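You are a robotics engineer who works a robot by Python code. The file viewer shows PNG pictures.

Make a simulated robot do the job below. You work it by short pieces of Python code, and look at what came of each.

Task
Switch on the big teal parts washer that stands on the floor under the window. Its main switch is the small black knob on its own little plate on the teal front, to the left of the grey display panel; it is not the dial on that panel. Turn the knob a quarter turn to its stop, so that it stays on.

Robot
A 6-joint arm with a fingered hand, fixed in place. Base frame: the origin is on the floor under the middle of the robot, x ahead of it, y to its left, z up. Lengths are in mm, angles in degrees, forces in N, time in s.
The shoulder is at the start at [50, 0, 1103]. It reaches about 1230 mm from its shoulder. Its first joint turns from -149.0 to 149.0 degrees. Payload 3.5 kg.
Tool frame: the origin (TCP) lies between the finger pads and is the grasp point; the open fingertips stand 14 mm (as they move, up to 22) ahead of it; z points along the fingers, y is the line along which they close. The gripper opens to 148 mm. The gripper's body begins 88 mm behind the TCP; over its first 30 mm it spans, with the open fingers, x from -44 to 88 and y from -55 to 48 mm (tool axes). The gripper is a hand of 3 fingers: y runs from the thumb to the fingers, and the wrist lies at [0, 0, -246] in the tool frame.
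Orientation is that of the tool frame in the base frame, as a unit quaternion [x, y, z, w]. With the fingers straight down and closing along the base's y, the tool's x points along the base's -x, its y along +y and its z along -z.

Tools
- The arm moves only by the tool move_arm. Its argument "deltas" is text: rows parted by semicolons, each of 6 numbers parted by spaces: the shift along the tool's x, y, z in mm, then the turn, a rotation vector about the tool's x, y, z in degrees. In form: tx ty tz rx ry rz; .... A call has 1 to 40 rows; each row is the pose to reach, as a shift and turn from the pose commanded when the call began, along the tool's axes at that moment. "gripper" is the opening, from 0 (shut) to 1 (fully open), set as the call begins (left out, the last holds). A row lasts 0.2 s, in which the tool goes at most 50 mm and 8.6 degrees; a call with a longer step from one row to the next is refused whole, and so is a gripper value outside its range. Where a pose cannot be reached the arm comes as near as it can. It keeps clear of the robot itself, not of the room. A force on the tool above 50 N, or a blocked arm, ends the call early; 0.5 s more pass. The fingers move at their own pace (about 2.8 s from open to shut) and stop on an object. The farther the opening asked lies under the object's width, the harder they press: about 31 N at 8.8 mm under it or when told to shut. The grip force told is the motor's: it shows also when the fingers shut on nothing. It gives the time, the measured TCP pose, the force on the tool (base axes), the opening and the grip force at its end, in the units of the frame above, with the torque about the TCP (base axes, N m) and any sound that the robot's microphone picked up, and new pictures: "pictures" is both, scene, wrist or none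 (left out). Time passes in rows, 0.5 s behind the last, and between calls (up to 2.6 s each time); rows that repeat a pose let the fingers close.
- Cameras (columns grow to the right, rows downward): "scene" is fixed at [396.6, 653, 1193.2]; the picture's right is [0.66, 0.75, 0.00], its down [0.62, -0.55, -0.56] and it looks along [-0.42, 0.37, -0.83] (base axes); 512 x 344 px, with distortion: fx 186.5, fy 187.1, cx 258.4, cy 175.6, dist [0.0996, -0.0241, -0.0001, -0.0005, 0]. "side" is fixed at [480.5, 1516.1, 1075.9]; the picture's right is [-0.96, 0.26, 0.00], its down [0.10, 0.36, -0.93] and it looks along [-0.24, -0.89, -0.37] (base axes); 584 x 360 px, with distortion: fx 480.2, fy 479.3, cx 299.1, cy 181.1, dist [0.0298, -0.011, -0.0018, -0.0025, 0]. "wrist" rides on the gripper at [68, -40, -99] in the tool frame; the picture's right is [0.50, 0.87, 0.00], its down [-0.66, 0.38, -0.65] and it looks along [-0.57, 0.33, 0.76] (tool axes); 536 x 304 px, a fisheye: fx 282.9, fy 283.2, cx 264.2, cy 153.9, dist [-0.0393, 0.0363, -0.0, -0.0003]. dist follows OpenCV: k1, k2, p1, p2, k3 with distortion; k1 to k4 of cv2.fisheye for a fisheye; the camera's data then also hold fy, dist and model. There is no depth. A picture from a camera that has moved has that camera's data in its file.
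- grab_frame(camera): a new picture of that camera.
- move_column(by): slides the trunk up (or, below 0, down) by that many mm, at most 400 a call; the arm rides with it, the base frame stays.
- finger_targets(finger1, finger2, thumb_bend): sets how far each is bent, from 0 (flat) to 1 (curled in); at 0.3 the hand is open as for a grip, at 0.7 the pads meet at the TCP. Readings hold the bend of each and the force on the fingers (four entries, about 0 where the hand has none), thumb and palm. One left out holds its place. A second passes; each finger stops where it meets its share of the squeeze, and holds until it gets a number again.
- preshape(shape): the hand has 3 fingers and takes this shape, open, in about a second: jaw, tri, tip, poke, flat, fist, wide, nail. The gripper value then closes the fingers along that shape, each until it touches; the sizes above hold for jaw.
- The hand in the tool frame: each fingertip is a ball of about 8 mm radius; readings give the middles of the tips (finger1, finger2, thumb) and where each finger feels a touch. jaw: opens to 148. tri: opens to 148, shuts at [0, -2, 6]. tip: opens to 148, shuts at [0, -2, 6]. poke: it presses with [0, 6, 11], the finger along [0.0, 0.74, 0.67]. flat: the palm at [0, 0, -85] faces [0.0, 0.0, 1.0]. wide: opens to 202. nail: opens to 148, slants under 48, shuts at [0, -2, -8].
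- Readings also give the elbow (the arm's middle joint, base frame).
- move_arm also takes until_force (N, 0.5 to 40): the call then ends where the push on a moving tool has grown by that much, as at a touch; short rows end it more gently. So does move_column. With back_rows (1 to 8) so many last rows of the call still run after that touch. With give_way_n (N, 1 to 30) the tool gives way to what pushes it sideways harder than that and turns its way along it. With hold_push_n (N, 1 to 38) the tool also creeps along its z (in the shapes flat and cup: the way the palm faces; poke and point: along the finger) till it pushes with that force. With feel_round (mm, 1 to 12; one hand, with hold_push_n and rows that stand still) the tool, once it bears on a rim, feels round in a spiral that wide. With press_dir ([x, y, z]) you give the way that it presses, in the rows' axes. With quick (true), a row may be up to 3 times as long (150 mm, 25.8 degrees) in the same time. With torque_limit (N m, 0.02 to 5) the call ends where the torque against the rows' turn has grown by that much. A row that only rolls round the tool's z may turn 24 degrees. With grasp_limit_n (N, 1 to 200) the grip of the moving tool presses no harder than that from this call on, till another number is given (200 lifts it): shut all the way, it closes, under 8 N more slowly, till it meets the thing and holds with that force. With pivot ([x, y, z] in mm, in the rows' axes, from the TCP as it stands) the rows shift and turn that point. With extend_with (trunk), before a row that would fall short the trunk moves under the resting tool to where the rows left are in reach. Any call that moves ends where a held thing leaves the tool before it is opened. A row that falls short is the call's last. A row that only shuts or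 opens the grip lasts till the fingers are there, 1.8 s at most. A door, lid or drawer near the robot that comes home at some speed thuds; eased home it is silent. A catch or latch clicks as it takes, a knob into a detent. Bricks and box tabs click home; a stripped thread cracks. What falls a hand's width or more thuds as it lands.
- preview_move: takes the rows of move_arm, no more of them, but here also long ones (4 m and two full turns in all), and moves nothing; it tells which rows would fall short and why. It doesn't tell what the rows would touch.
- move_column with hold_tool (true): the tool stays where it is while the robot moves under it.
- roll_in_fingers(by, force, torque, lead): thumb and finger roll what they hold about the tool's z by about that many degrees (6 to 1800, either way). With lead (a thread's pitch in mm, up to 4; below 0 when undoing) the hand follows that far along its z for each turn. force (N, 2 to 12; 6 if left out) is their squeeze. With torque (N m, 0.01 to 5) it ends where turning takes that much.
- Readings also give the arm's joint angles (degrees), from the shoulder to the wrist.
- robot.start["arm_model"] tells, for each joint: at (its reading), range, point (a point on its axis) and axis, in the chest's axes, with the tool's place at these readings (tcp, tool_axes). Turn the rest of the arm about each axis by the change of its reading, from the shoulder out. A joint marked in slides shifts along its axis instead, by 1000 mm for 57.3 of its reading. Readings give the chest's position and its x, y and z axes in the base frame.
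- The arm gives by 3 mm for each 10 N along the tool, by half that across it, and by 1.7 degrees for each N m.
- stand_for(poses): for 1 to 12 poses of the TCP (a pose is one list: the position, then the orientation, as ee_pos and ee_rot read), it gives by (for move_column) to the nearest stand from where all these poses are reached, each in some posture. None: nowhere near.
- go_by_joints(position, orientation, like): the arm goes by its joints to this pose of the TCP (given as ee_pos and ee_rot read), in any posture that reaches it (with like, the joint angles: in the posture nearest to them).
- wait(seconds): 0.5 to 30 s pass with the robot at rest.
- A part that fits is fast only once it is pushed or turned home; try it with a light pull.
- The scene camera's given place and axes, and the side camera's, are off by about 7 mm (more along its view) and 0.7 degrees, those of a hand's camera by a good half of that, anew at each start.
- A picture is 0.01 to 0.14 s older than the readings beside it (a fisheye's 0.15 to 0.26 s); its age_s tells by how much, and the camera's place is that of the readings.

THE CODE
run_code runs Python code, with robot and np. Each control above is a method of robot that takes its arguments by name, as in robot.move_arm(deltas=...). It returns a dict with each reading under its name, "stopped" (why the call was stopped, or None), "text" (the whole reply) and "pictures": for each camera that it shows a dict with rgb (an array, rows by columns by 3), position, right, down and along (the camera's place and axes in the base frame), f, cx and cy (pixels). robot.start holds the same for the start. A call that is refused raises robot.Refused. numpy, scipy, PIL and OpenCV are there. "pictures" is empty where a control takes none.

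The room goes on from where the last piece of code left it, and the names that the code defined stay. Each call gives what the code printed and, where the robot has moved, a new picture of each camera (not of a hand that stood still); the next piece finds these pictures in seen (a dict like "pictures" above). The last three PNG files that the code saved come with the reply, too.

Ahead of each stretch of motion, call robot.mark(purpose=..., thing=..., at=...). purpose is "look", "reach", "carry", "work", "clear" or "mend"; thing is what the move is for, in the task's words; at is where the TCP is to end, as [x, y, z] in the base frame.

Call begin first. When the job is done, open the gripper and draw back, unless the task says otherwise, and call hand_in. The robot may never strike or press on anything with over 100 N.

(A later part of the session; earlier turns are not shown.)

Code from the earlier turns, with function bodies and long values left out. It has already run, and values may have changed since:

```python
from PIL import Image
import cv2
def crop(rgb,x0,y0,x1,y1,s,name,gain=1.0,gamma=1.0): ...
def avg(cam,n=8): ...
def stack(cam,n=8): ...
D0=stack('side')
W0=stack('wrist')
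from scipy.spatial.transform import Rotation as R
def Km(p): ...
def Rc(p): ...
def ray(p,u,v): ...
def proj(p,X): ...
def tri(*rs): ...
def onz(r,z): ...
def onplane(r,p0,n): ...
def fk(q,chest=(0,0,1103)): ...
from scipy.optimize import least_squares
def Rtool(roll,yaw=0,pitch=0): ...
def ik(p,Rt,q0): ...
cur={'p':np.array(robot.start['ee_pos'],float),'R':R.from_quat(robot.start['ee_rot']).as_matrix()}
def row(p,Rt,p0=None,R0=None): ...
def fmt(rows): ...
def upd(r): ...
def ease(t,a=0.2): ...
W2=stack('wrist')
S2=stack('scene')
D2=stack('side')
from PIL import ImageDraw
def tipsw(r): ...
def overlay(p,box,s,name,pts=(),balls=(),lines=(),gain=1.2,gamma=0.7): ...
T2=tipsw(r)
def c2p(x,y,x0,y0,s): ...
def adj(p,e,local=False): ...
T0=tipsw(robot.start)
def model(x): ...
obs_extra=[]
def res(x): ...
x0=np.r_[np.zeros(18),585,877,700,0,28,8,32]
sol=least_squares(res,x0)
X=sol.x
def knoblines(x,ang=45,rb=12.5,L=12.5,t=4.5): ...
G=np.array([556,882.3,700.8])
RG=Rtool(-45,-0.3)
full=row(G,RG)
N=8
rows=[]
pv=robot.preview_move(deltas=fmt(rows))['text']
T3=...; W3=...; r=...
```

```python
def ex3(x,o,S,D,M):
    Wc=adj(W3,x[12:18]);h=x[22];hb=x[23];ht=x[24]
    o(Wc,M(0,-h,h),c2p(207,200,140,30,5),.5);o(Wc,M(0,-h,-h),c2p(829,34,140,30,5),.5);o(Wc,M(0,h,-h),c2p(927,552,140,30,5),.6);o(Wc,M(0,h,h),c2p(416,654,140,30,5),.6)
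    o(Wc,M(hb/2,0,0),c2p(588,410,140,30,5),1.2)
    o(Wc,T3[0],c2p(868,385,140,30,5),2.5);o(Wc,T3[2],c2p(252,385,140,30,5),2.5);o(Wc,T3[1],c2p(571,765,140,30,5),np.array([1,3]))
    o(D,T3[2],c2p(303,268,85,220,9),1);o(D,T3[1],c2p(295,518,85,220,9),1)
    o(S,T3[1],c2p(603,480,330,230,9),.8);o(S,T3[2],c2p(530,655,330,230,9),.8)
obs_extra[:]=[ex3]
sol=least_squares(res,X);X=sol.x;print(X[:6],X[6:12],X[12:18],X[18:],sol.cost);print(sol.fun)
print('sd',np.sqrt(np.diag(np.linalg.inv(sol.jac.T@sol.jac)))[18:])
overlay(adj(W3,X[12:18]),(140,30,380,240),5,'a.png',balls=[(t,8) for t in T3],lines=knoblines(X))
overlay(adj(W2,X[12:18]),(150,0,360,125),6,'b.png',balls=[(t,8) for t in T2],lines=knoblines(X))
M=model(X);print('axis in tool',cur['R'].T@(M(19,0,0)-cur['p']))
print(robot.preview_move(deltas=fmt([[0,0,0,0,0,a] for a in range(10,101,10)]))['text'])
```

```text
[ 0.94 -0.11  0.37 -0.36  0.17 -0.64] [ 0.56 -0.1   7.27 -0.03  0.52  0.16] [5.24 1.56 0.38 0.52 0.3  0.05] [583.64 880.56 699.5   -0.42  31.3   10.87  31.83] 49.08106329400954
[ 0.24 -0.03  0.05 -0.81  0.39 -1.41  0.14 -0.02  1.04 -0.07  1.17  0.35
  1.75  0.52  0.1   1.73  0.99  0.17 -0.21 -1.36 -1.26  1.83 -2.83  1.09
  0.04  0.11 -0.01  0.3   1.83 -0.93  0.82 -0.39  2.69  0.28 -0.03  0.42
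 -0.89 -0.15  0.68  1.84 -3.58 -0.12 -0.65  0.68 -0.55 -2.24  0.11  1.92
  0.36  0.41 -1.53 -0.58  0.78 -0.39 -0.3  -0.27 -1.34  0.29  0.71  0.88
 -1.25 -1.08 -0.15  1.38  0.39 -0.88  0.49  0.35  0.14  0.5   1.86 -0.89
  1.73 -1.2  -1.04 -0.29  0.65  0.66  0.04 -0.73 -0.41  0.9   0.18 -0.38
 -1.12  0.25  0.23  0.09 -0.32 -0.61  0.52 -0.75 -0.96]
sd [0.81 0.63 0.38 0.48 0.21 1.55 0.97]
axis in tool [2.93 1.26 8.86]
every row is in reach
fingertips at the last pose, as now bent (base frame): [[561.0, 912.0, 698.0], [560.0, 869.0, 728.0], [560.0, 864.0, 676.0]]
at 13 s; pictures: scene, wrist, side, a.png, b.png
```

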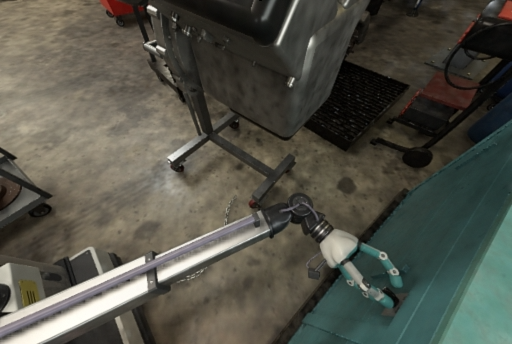

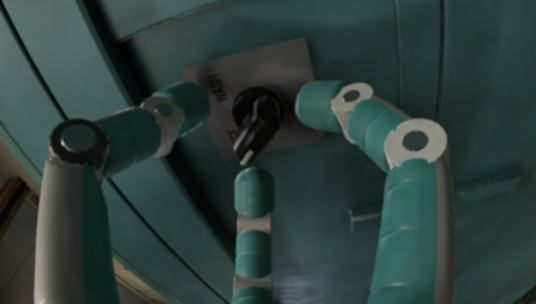

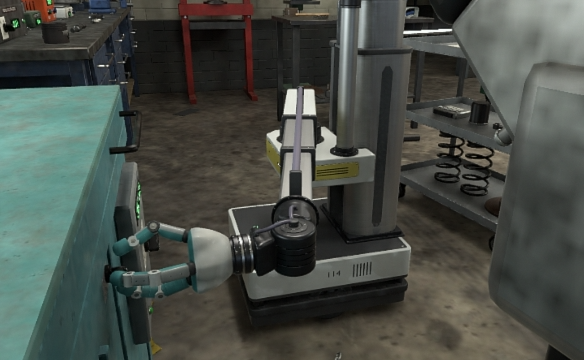

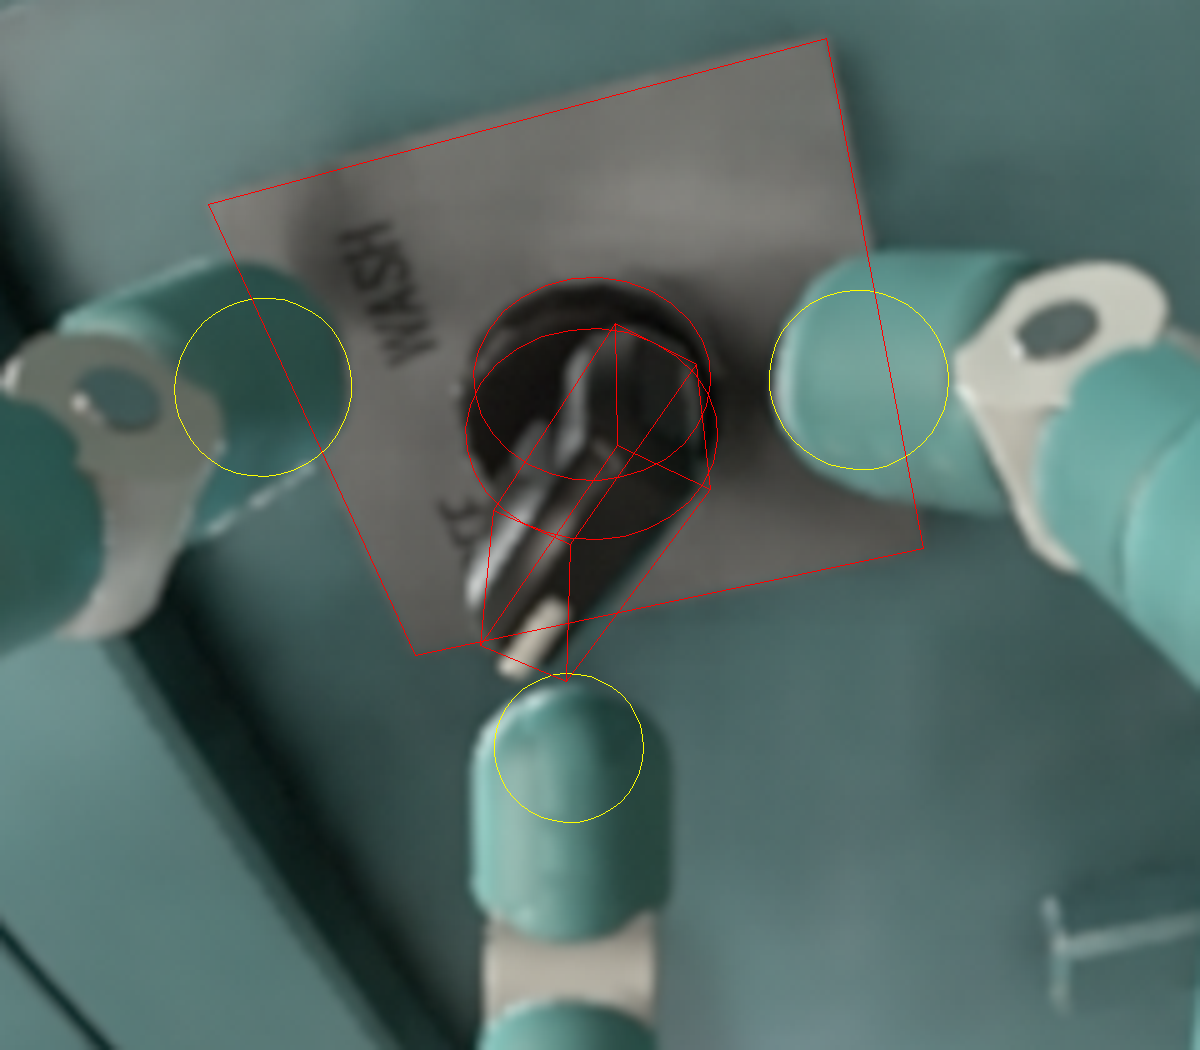

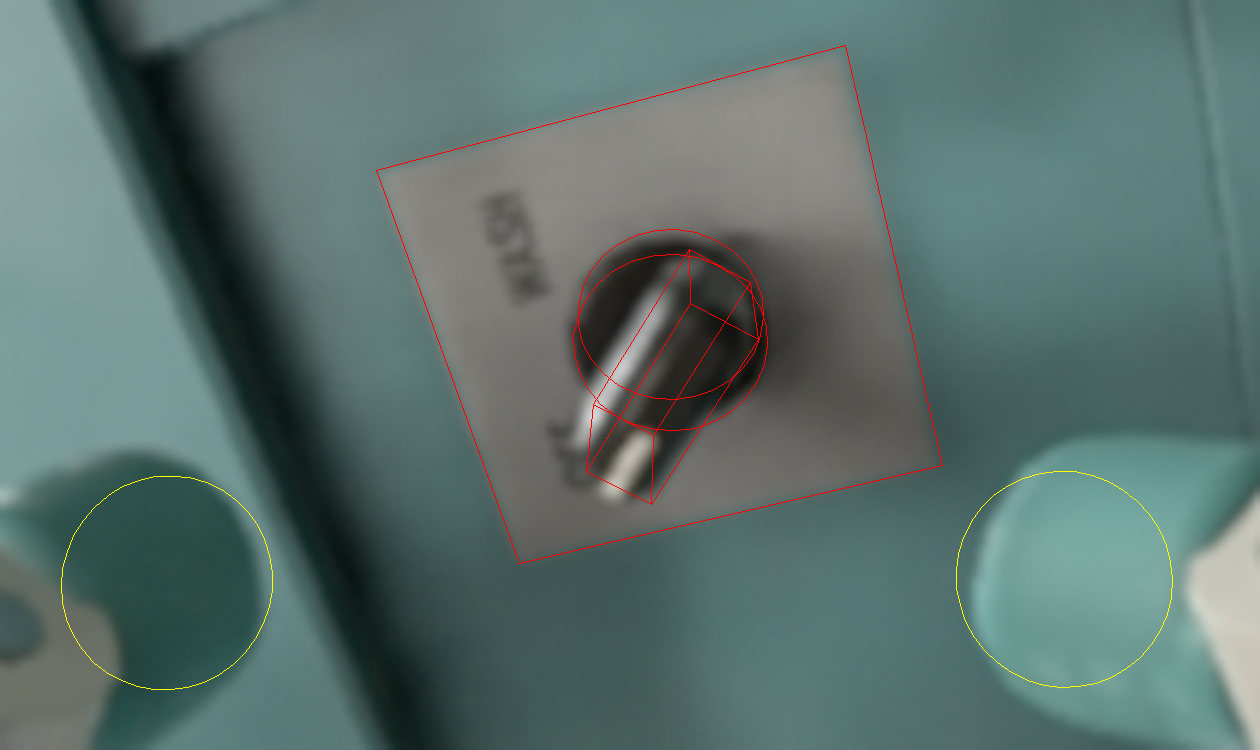

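```python
robot.mark(purpose='reach',thing="parts washer's main switch knob",at=[556,881,700])
r=robot.move_column(by=-2.5);print(r['text']);upd(r)
d=cur['R'].T@np.array([0.5,-0.8,0])
r=robot.move_arm(deltas=fmt([np.r_[d,0,0,0]]*7),gripper=0.0,grasp_limit_n=25);print(r['text']);upd(r);r4=r;T4=tipsw(r)
W4=stack('wrist');S4=stack('scene');D4=stack('side')
overlay(adj(W4,X[12:18]),(140,30,380,240),5,'a.png',balls=[(t,8) for t in T4])
overlay(adj(D4,X[6:12]),(85,220,205,320),9,'c.png')
```

```text
t: 13.3
ee_pos: [555.4, 881.3, 701.0]
ee_rot: [-0.27, 0.654, -0.271, 0.652]
contact_force: [0.0, -0.2, -0.5]
torque: [0.0, 0.01, -0.01]
opening: 44.4
finger_force: 0.0
shape: jaw
bend: [0.58, 0.58, 0.58]
finger forces: [0.0, 0.0, 0.0, 0.0, 0.0, 0.1]
fingertips: [[26.3, 15.3, 6.5], [-26.0, 14.8, 5.8], [0.0, -30.6, 5.7]]
joint angles: [-73.6, 0.0, 13.5, 13.9, -89.9, -73.8, -45.0]
elbow: [282.4, 787.4, 702.9]
trunk travel left (down, up): [-215.0, 755.0]
chest position: [0.2, 0.4, 701.1]
chest axes: [[1.0, 0.0, 0.0], [0.0, 1.0, -0.0002], [0.0, 0.0002, 1.0]]
t: 16.6
ee_pos: [556.3, 884.1, 699.4]
ee_rot: [-0.27, 0.655, -0.27, 0.652]
contact_force: [1.8, 2.7, 0.5]
mean force: [1.83, 2.46, -0.07]
torque: [0.0, 0.0, 0.04]
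opening: 14.2
finger_force: 25.5
shape: jaw
bend: [0.71, 0.71, 0.66]
finger forces: [20.4, 20.4, 0.0, 0.0, 27.2, 0.0]
fingertips: [[5.4, 8.3, 2.1], [-5.8, 7.3, 3.2], [0.2, -12.5, 5.2]]
touch: [[5.1, 3.4, 4.0], [-3.0, 4.0, 4.2], [0.4, -8.1, 4.2]]
joint angles: [-73.6, 0.0, 13.6, 14.0, -89.7, -73.6, -45.0]
elbow: [281.5, 787.7, 702.7]
joints allow a turn about the tool's z of: [210.0, -120.0]
trunk travel left (down, up): [-215.0, 755.0]
chest position: [0.4, 0.7, 701.2]
chest axes: [[1.0, 0.0001, -0.0003], [-0.0001, 1.0, -0.0007], [0.0003, 0.0007, 1.0]]
at 17 s; pictures: scene, wrist, side, a.png, c.png
```

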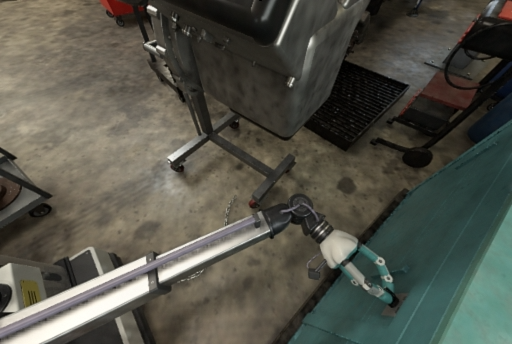

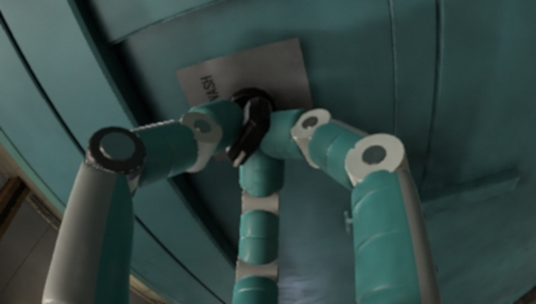

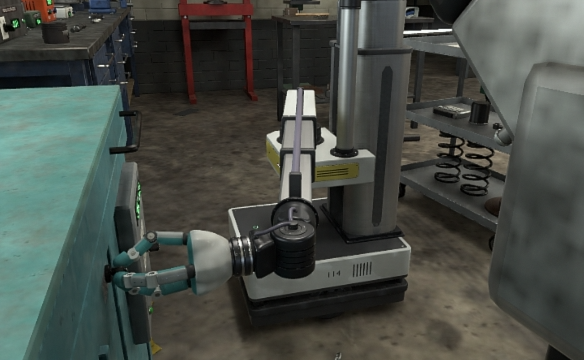

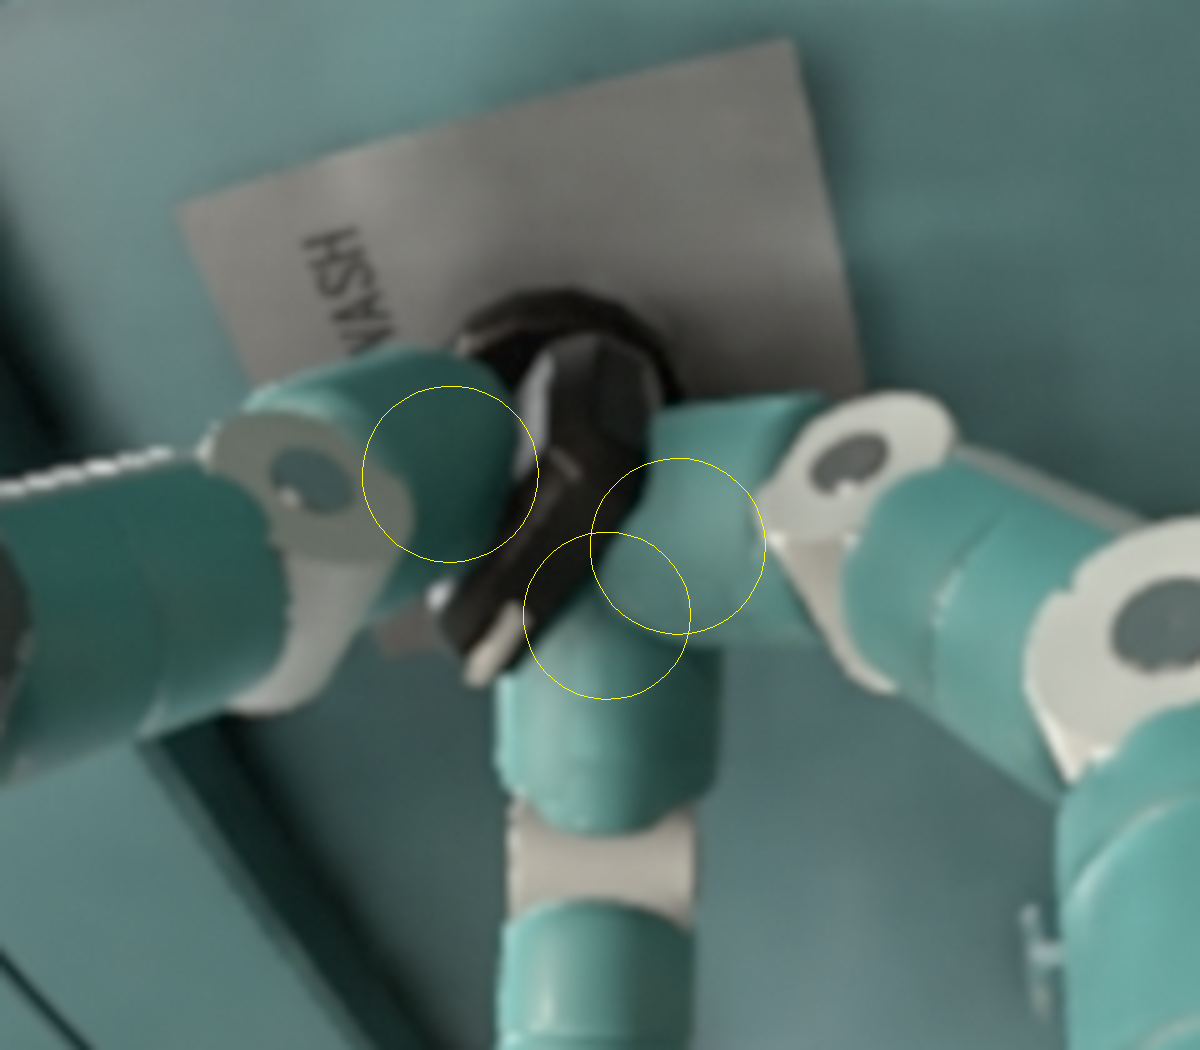

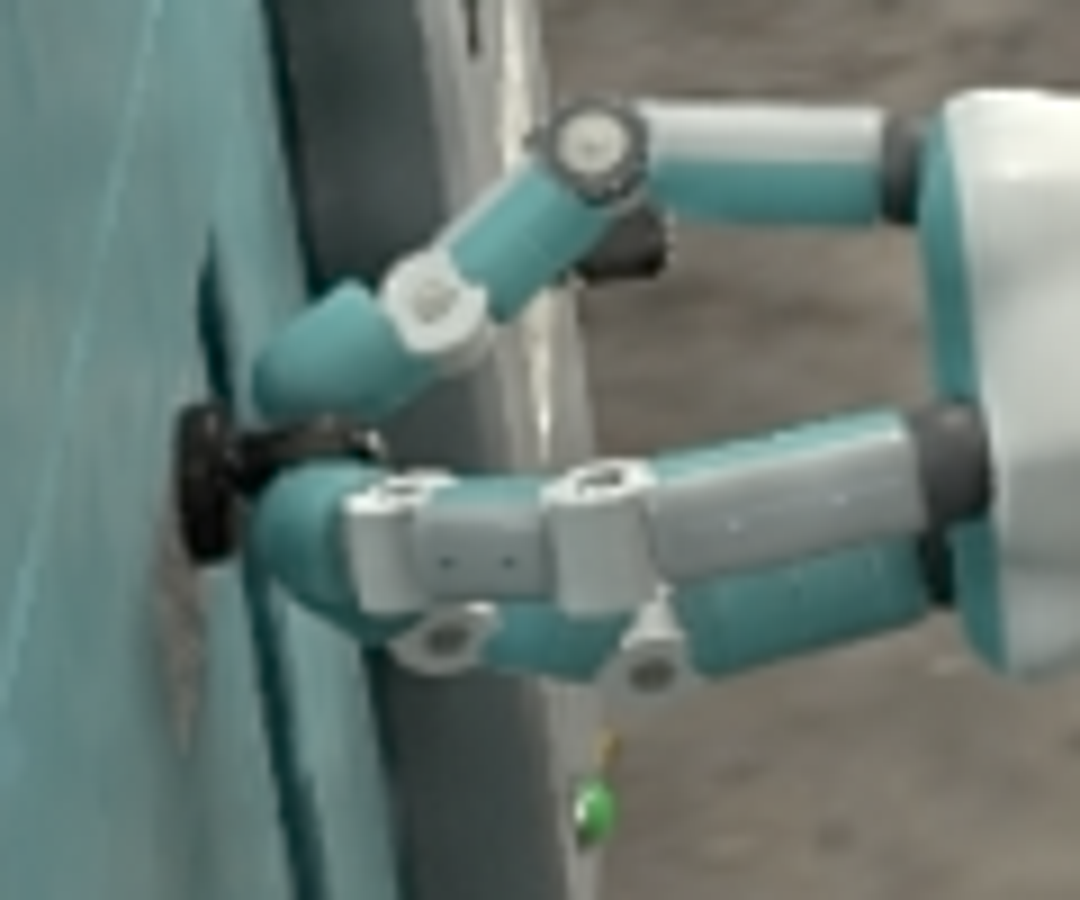

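```python
robot.mark(purpose='work',thing="parts washer's main switch knob",at=[556,884,702])
angs=[3,8,15,23,31,39,47,55,63,70,76,81,85,88,91,94,96]
r=robot.move_arm(deltas=fmt([[0,0,0,0,0,a] for a in angs]),pivot=[0,-2.0,0],torque_limit=0.35);print(r['text']);upd(r);r5=r;T5=tipsw(r)
print('turned',np.degrees(R.from_matrix(R.from_quat(r4['ee_rot']).as_matrix().T@cur['R']).as_rotvec()))
W5=stack('wrist');S5=stack('scene');D5=stack('side')
overlay(adj(W5,X[12:18]),(140,30,380,240),5,'a.png',lines=knoblines(X,-45))
overlay(adj(D5,X[6:12]),(85,150,235,330),6,'c.png')
```

```text
t: 20.4
ee_pos: [556.4, 880.5, 703.9]
ee_rot: [0.302, 0.636, 0.303, 0.643]
contact_force: [0.6, 0.0, 6.3]
torque: [-0.08, -0.01, 0.03]
opening: 13.4
finger_force: 25.6
shape: jaw
bend: [0.71, 0.71, 0.66]
finger forces: [20.0, 22.4, 0.0, 0.0, 32.3, 0.0]
fingertips: [[7.1, 6.6, 2.9], [-5.8, 7.3, 3.2], [0.2, -12.5, 5.2]]
touch: [[5.2, 1.6, 4.2], [-5.0, 3.0, 3.8], [-0.8, -9.3, 4.4]]
joint angles: [-73.6, 0.0, 13.6, 13.9, -90.5, -73.8, 50.9]
elbow: [280.5, 786.3, 701.2]
joints allow a turn about the tool's z of: [0.0, 0.0]
trunk travel left (down, up): [-215.0, 755.0]
chest position: [-0.0, 0.2, 701.1]
chest axes: [[1.0, -0.0001, 0.0003], [0.0001, 1.0, 0.0003], [-0.0003, -0.0003, 1.0]]
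heard: click
turned [ 0.04 -0.87 95.53]
at 20 s; pictures: scene, wrist, side, a.png, c.png
```

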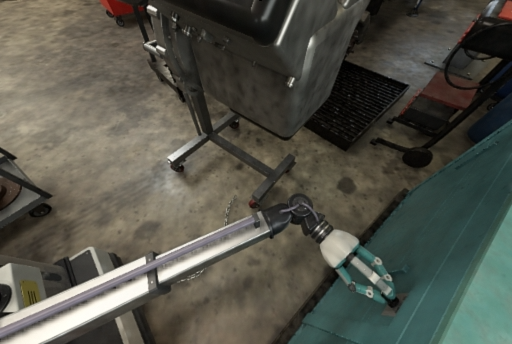

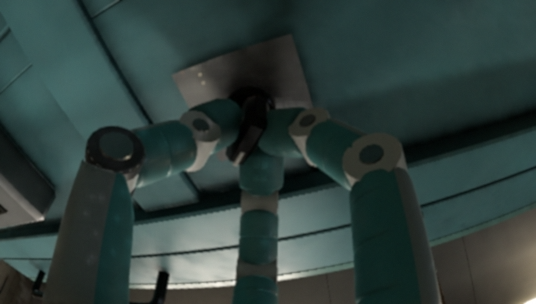

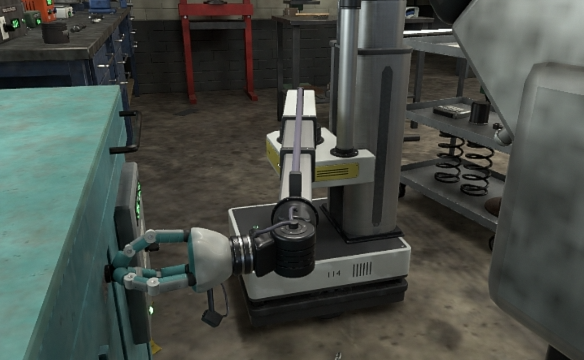

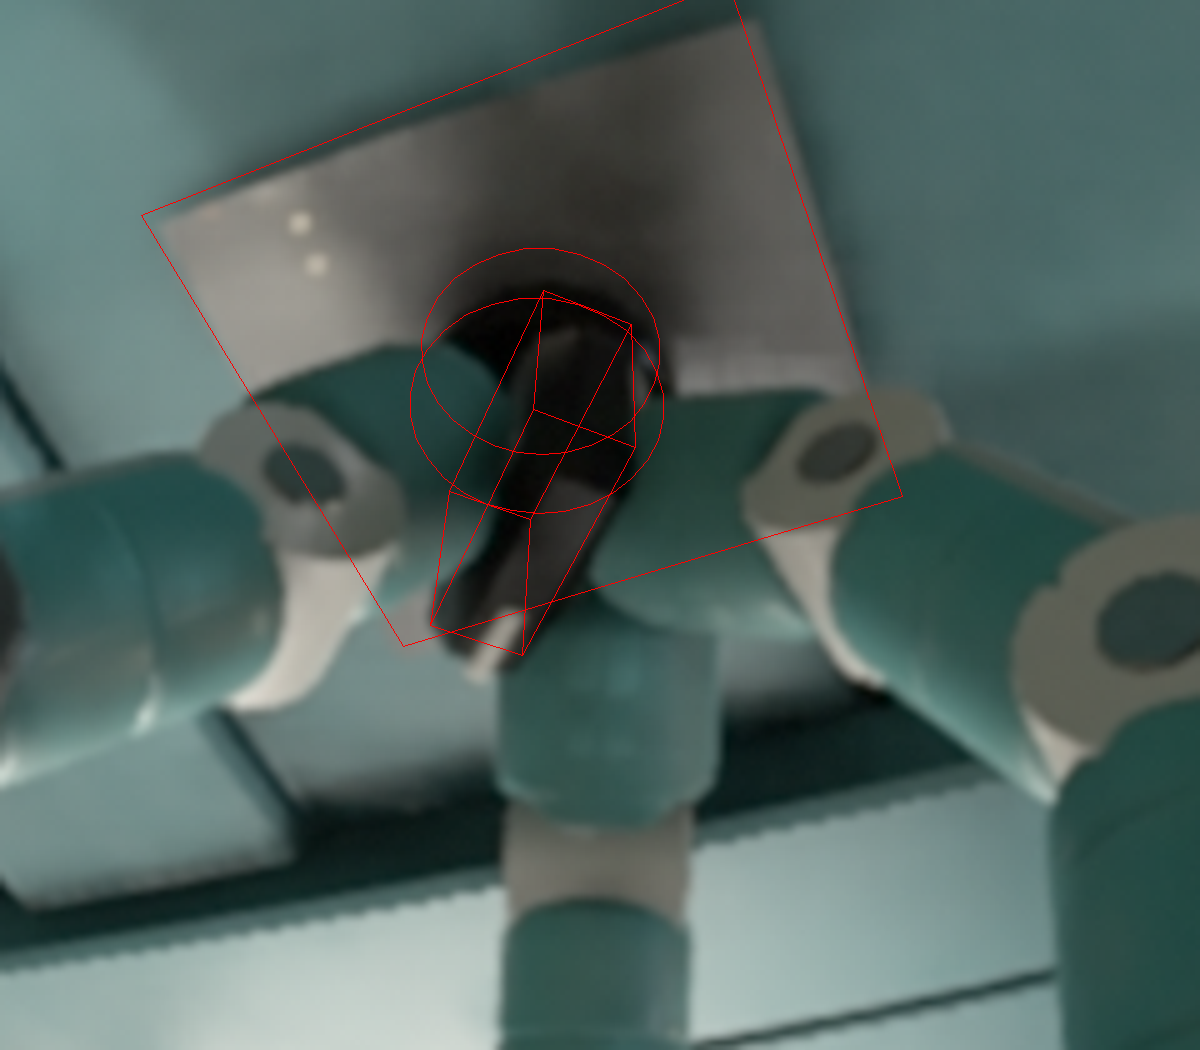

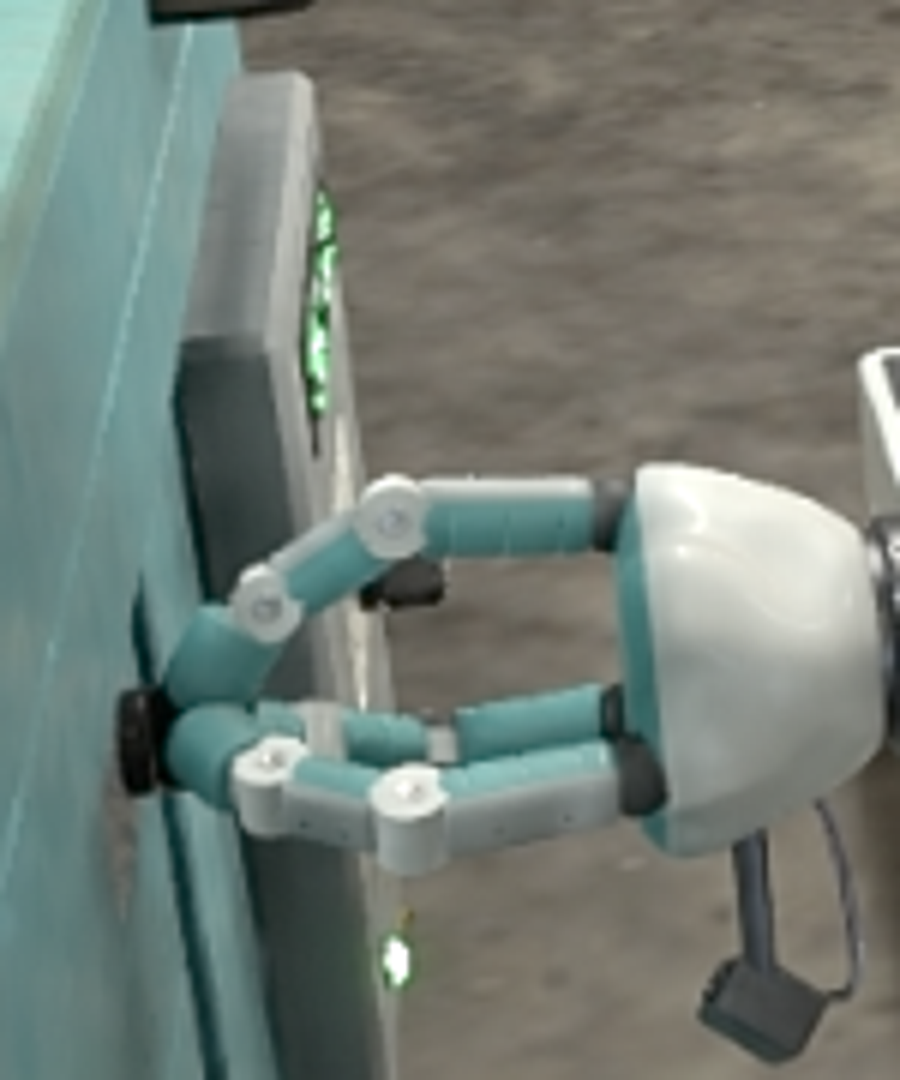

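```python
def rect(p,a,half=36,s=10,gain=1.5,gamma=0.5,marks=(45,-45)):
    M=model(X);g=np.arange(-half*s,half*s)/s
    B,C=np.meshgrid(-g,-g);o=M(a,0,0);eb=M(a,1,0)-o;ec=M(a,0,1)-o
    Pts=o+B.reshape(-1,1)*eb+C.reshape(-1,1)*ec
    uv=proj(adj(p,X[12:18]),Pts).reshape(B.shape+(2,)).astype(np.float32)
    im=cv2.remap(p['rgb'].astype(np.float32),uv[...,0],uv[...,1],cv2.INTER_CUBIC)
    im=(np.clip(np.clip(im/255,0,1)**gamma*gain,0,1)*255).astype(np.uint8)
    return im
ims=[rect(w,X[24],24,12) for w in(W3,W4,W5)]
Image.fromarray(np.hstack(ims)).save('a.png')
```

```text
at 20 s; pictures: a.png
```

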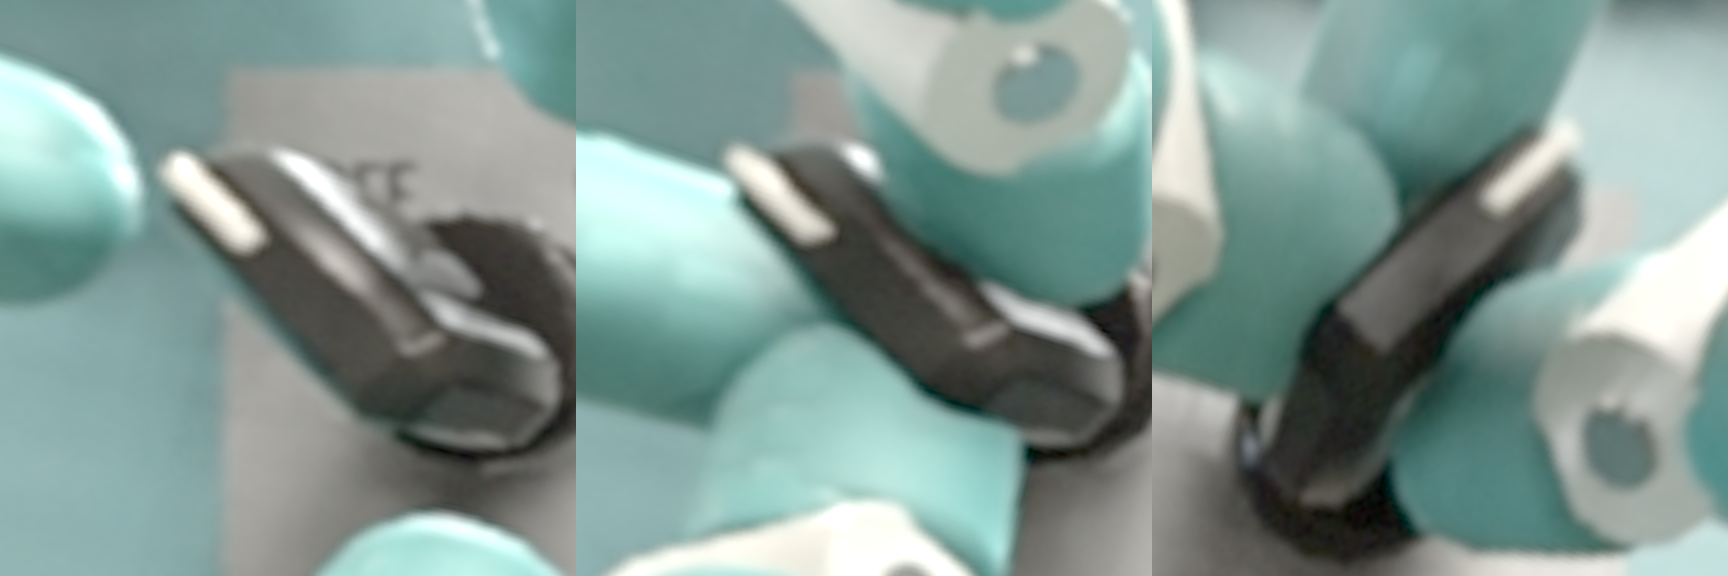

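```python
robot.mark(purpose='clear',thing="parts washer's main switch knob",at=[446,881,702])
N=8
back=cur['R'].T@np.array([-110.,0,0])
rows=[np.zeros(6)]*3+[np.r_[back*ease(i/N,0.35),0,0,0] for i in range(1,N+1)]
pv=robot.preview_move(deltas=fmt(rows))['text'];print(pv)
r=robot.move_arm(deltas=fmt(rows),gripper=1.0);print(r['text']);upd(r)
W6=stack('wrist');S6=stack('scene');D6=stack('side')
Image.fromarray(np.hstack([rect(W2,X[24],55,6,1.3,0.6),rect(W6,X[24],55,6,1.3,0.6)])).save('a.png')
Image.fromarray(np.hstack([D0['rgb'][150:330,85:235],D6['rgb'][150:330,85:235]]).astype(np.uint8)).resize((1500,900),Image.BICUBIC).save('b.png')
```

```text
every row is in reach
fingertips at the last pose, as now bent (base frame): [[448.0, 891.0, 705.0], [448.0, 882.0, 714.0], [450.0, 873.0, 694.0]]
t: 26.9
ee_pos: [445.5, 880.9, 702.4]
ee_rot: [0.305, 0.636, 0.304, 0.641]
contact_force: [-0.1, 1.2, -0.3]
torque: [0.03, 0.05, -0.03]
opening: 146.7
finger_force: 0.1
shape: jaw
bend: [0.3, 0.3, 0.31]
finger forces: [0.0, 0.1, 0.1, 0.0, 0.0, 0.0]
fingertips: [[70.6, 41.3, 5.8], [-70.8, 40.3, 6.3], [-0.2, -82.4, 4.7]]
joint angles: [-80.3, 0.0, 12.8, 13.2, -90.4, -80.5, 51.1]
elbow: [185.0, 782.3, 702.2]
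joints allow a turn about the tool's z of: [0.0, 0.0]
trunk travel left (down, up): [-216.0, 754.0]
chest position: [0.2, 0.5, 701.1]
chest axes: [[1.0, 0.0001, 0.0], [-0.0001, 1.0, -0.0002], [0.0, 0.0002, 1.0]]
at 27 s; pictures: scene, wrist, side, a.png, b.png
```

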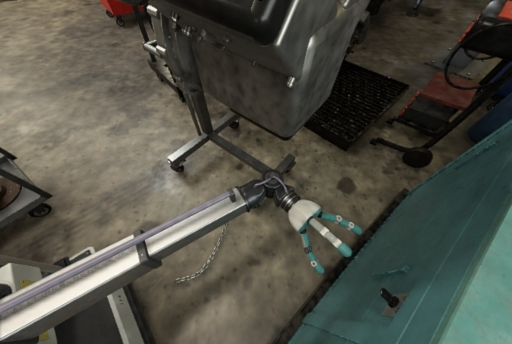

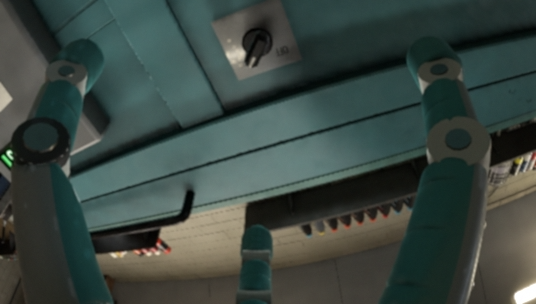

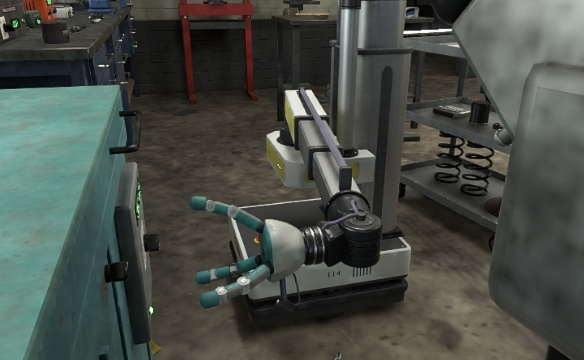

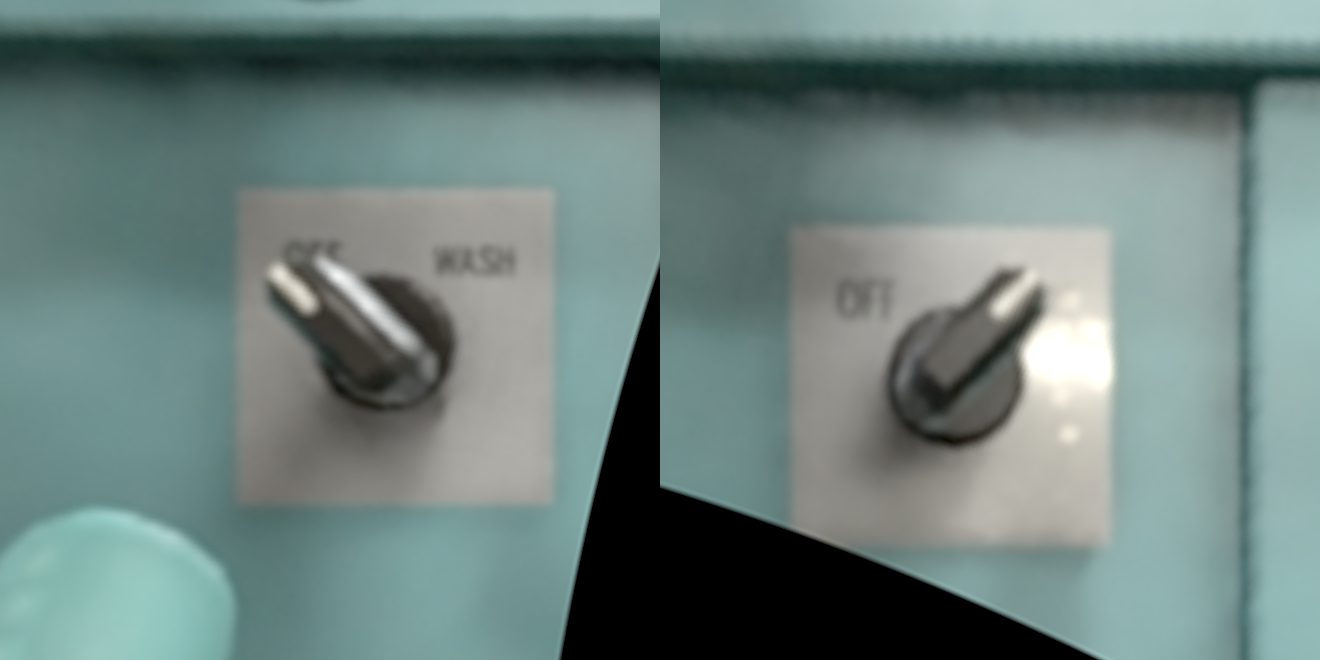

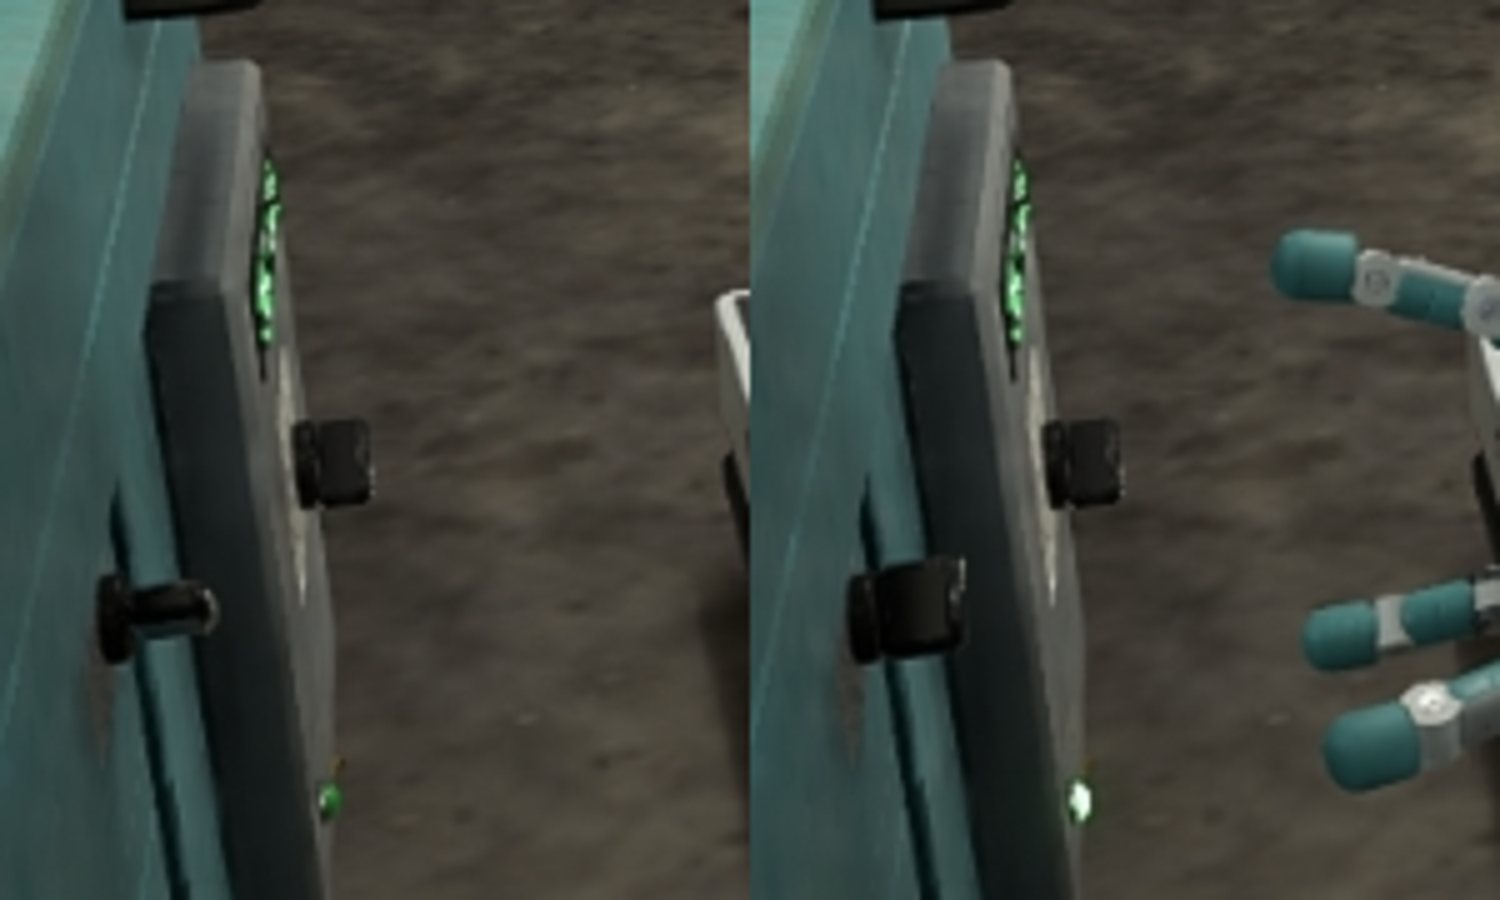

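```python
A=rect(W2,X[24],26,16,1.3,0.6);B=rect(W6,X[24],26,16,1.3,0.6)
Br=np.rot90(B,1).copy()
for im in (A,Br):
    for o in(-120,-60,0,60,120): cv2.line(im,(0+o,0),(832+o,832),(255,0,0),1)
Image.fromarray(np.hstack([A,Br])).save('a.png')
# model check in the fixed cameras
ims=[]
for ang in(-45,):
    overlay(adj(S6,X[:6]),(365,275,420,325),16,'b.png',lines=knoblines(X,ang,L=12.5,t=4)[1:])
    overlay(adj(D6,X[6:12]),(95,250,140,295),18,'c.png',lines=knoblines(X,ang,L=12.5,t=4)[1:])
```

```text
at 27 s; pictures: a.png, b.png, c.png
```

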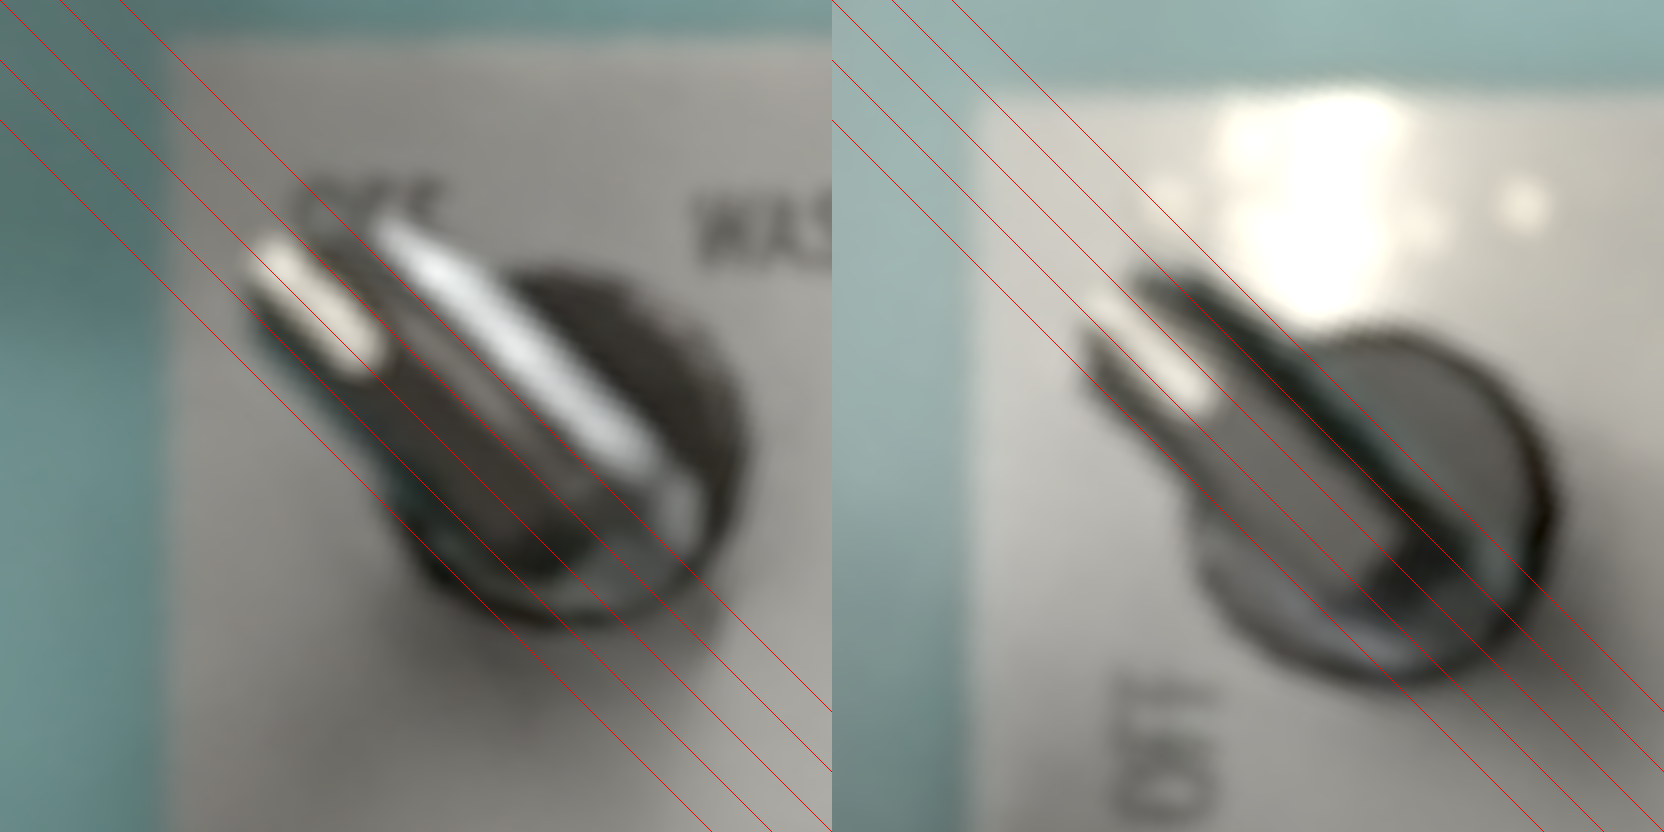

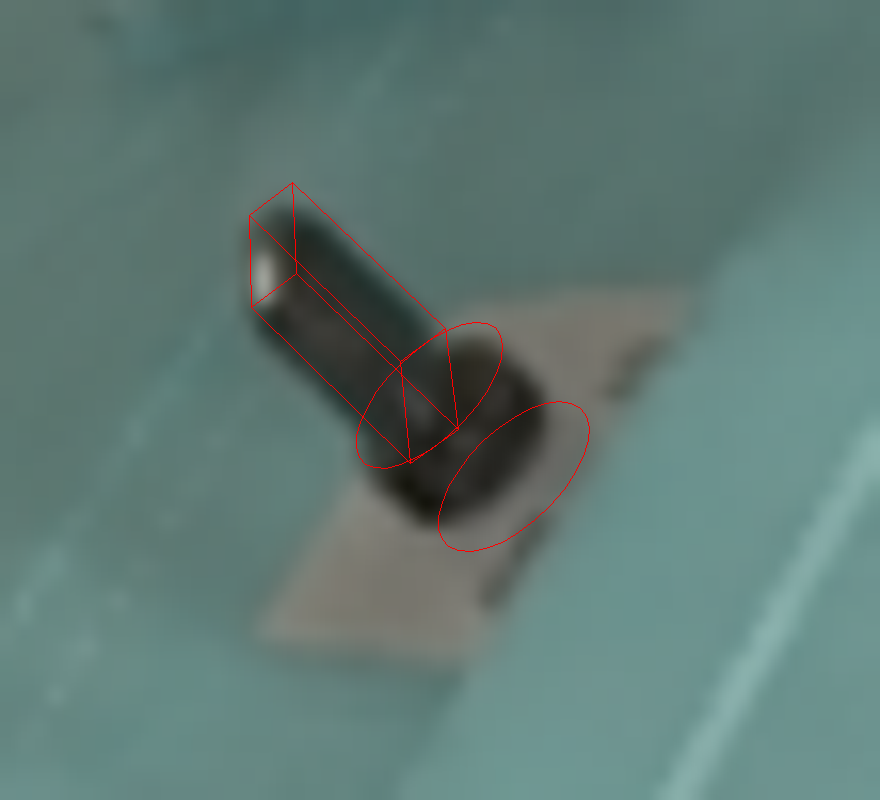

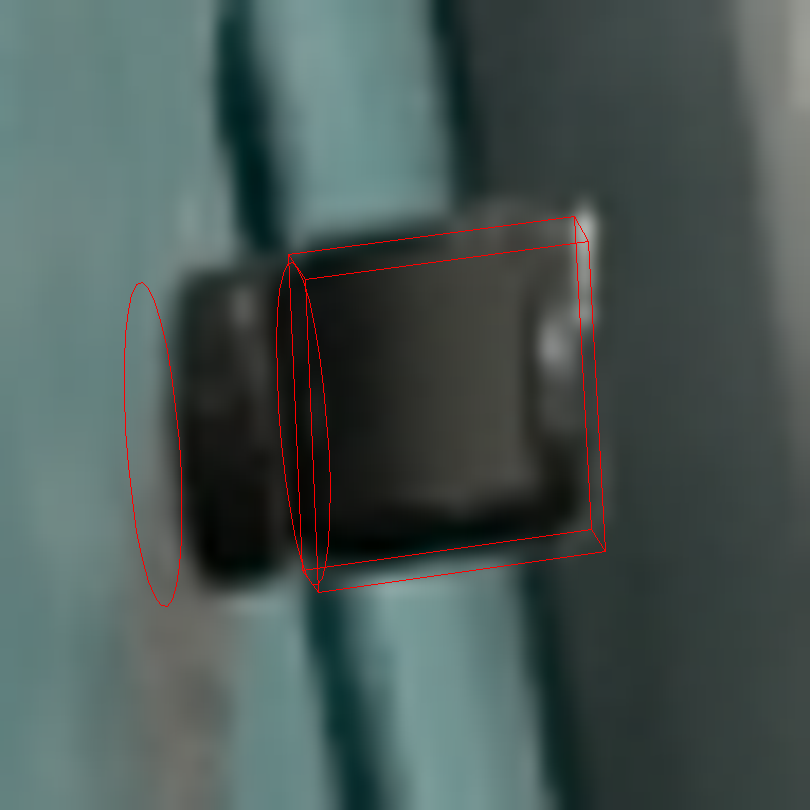

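Request:
hand_in()

```text
Handed in.
```

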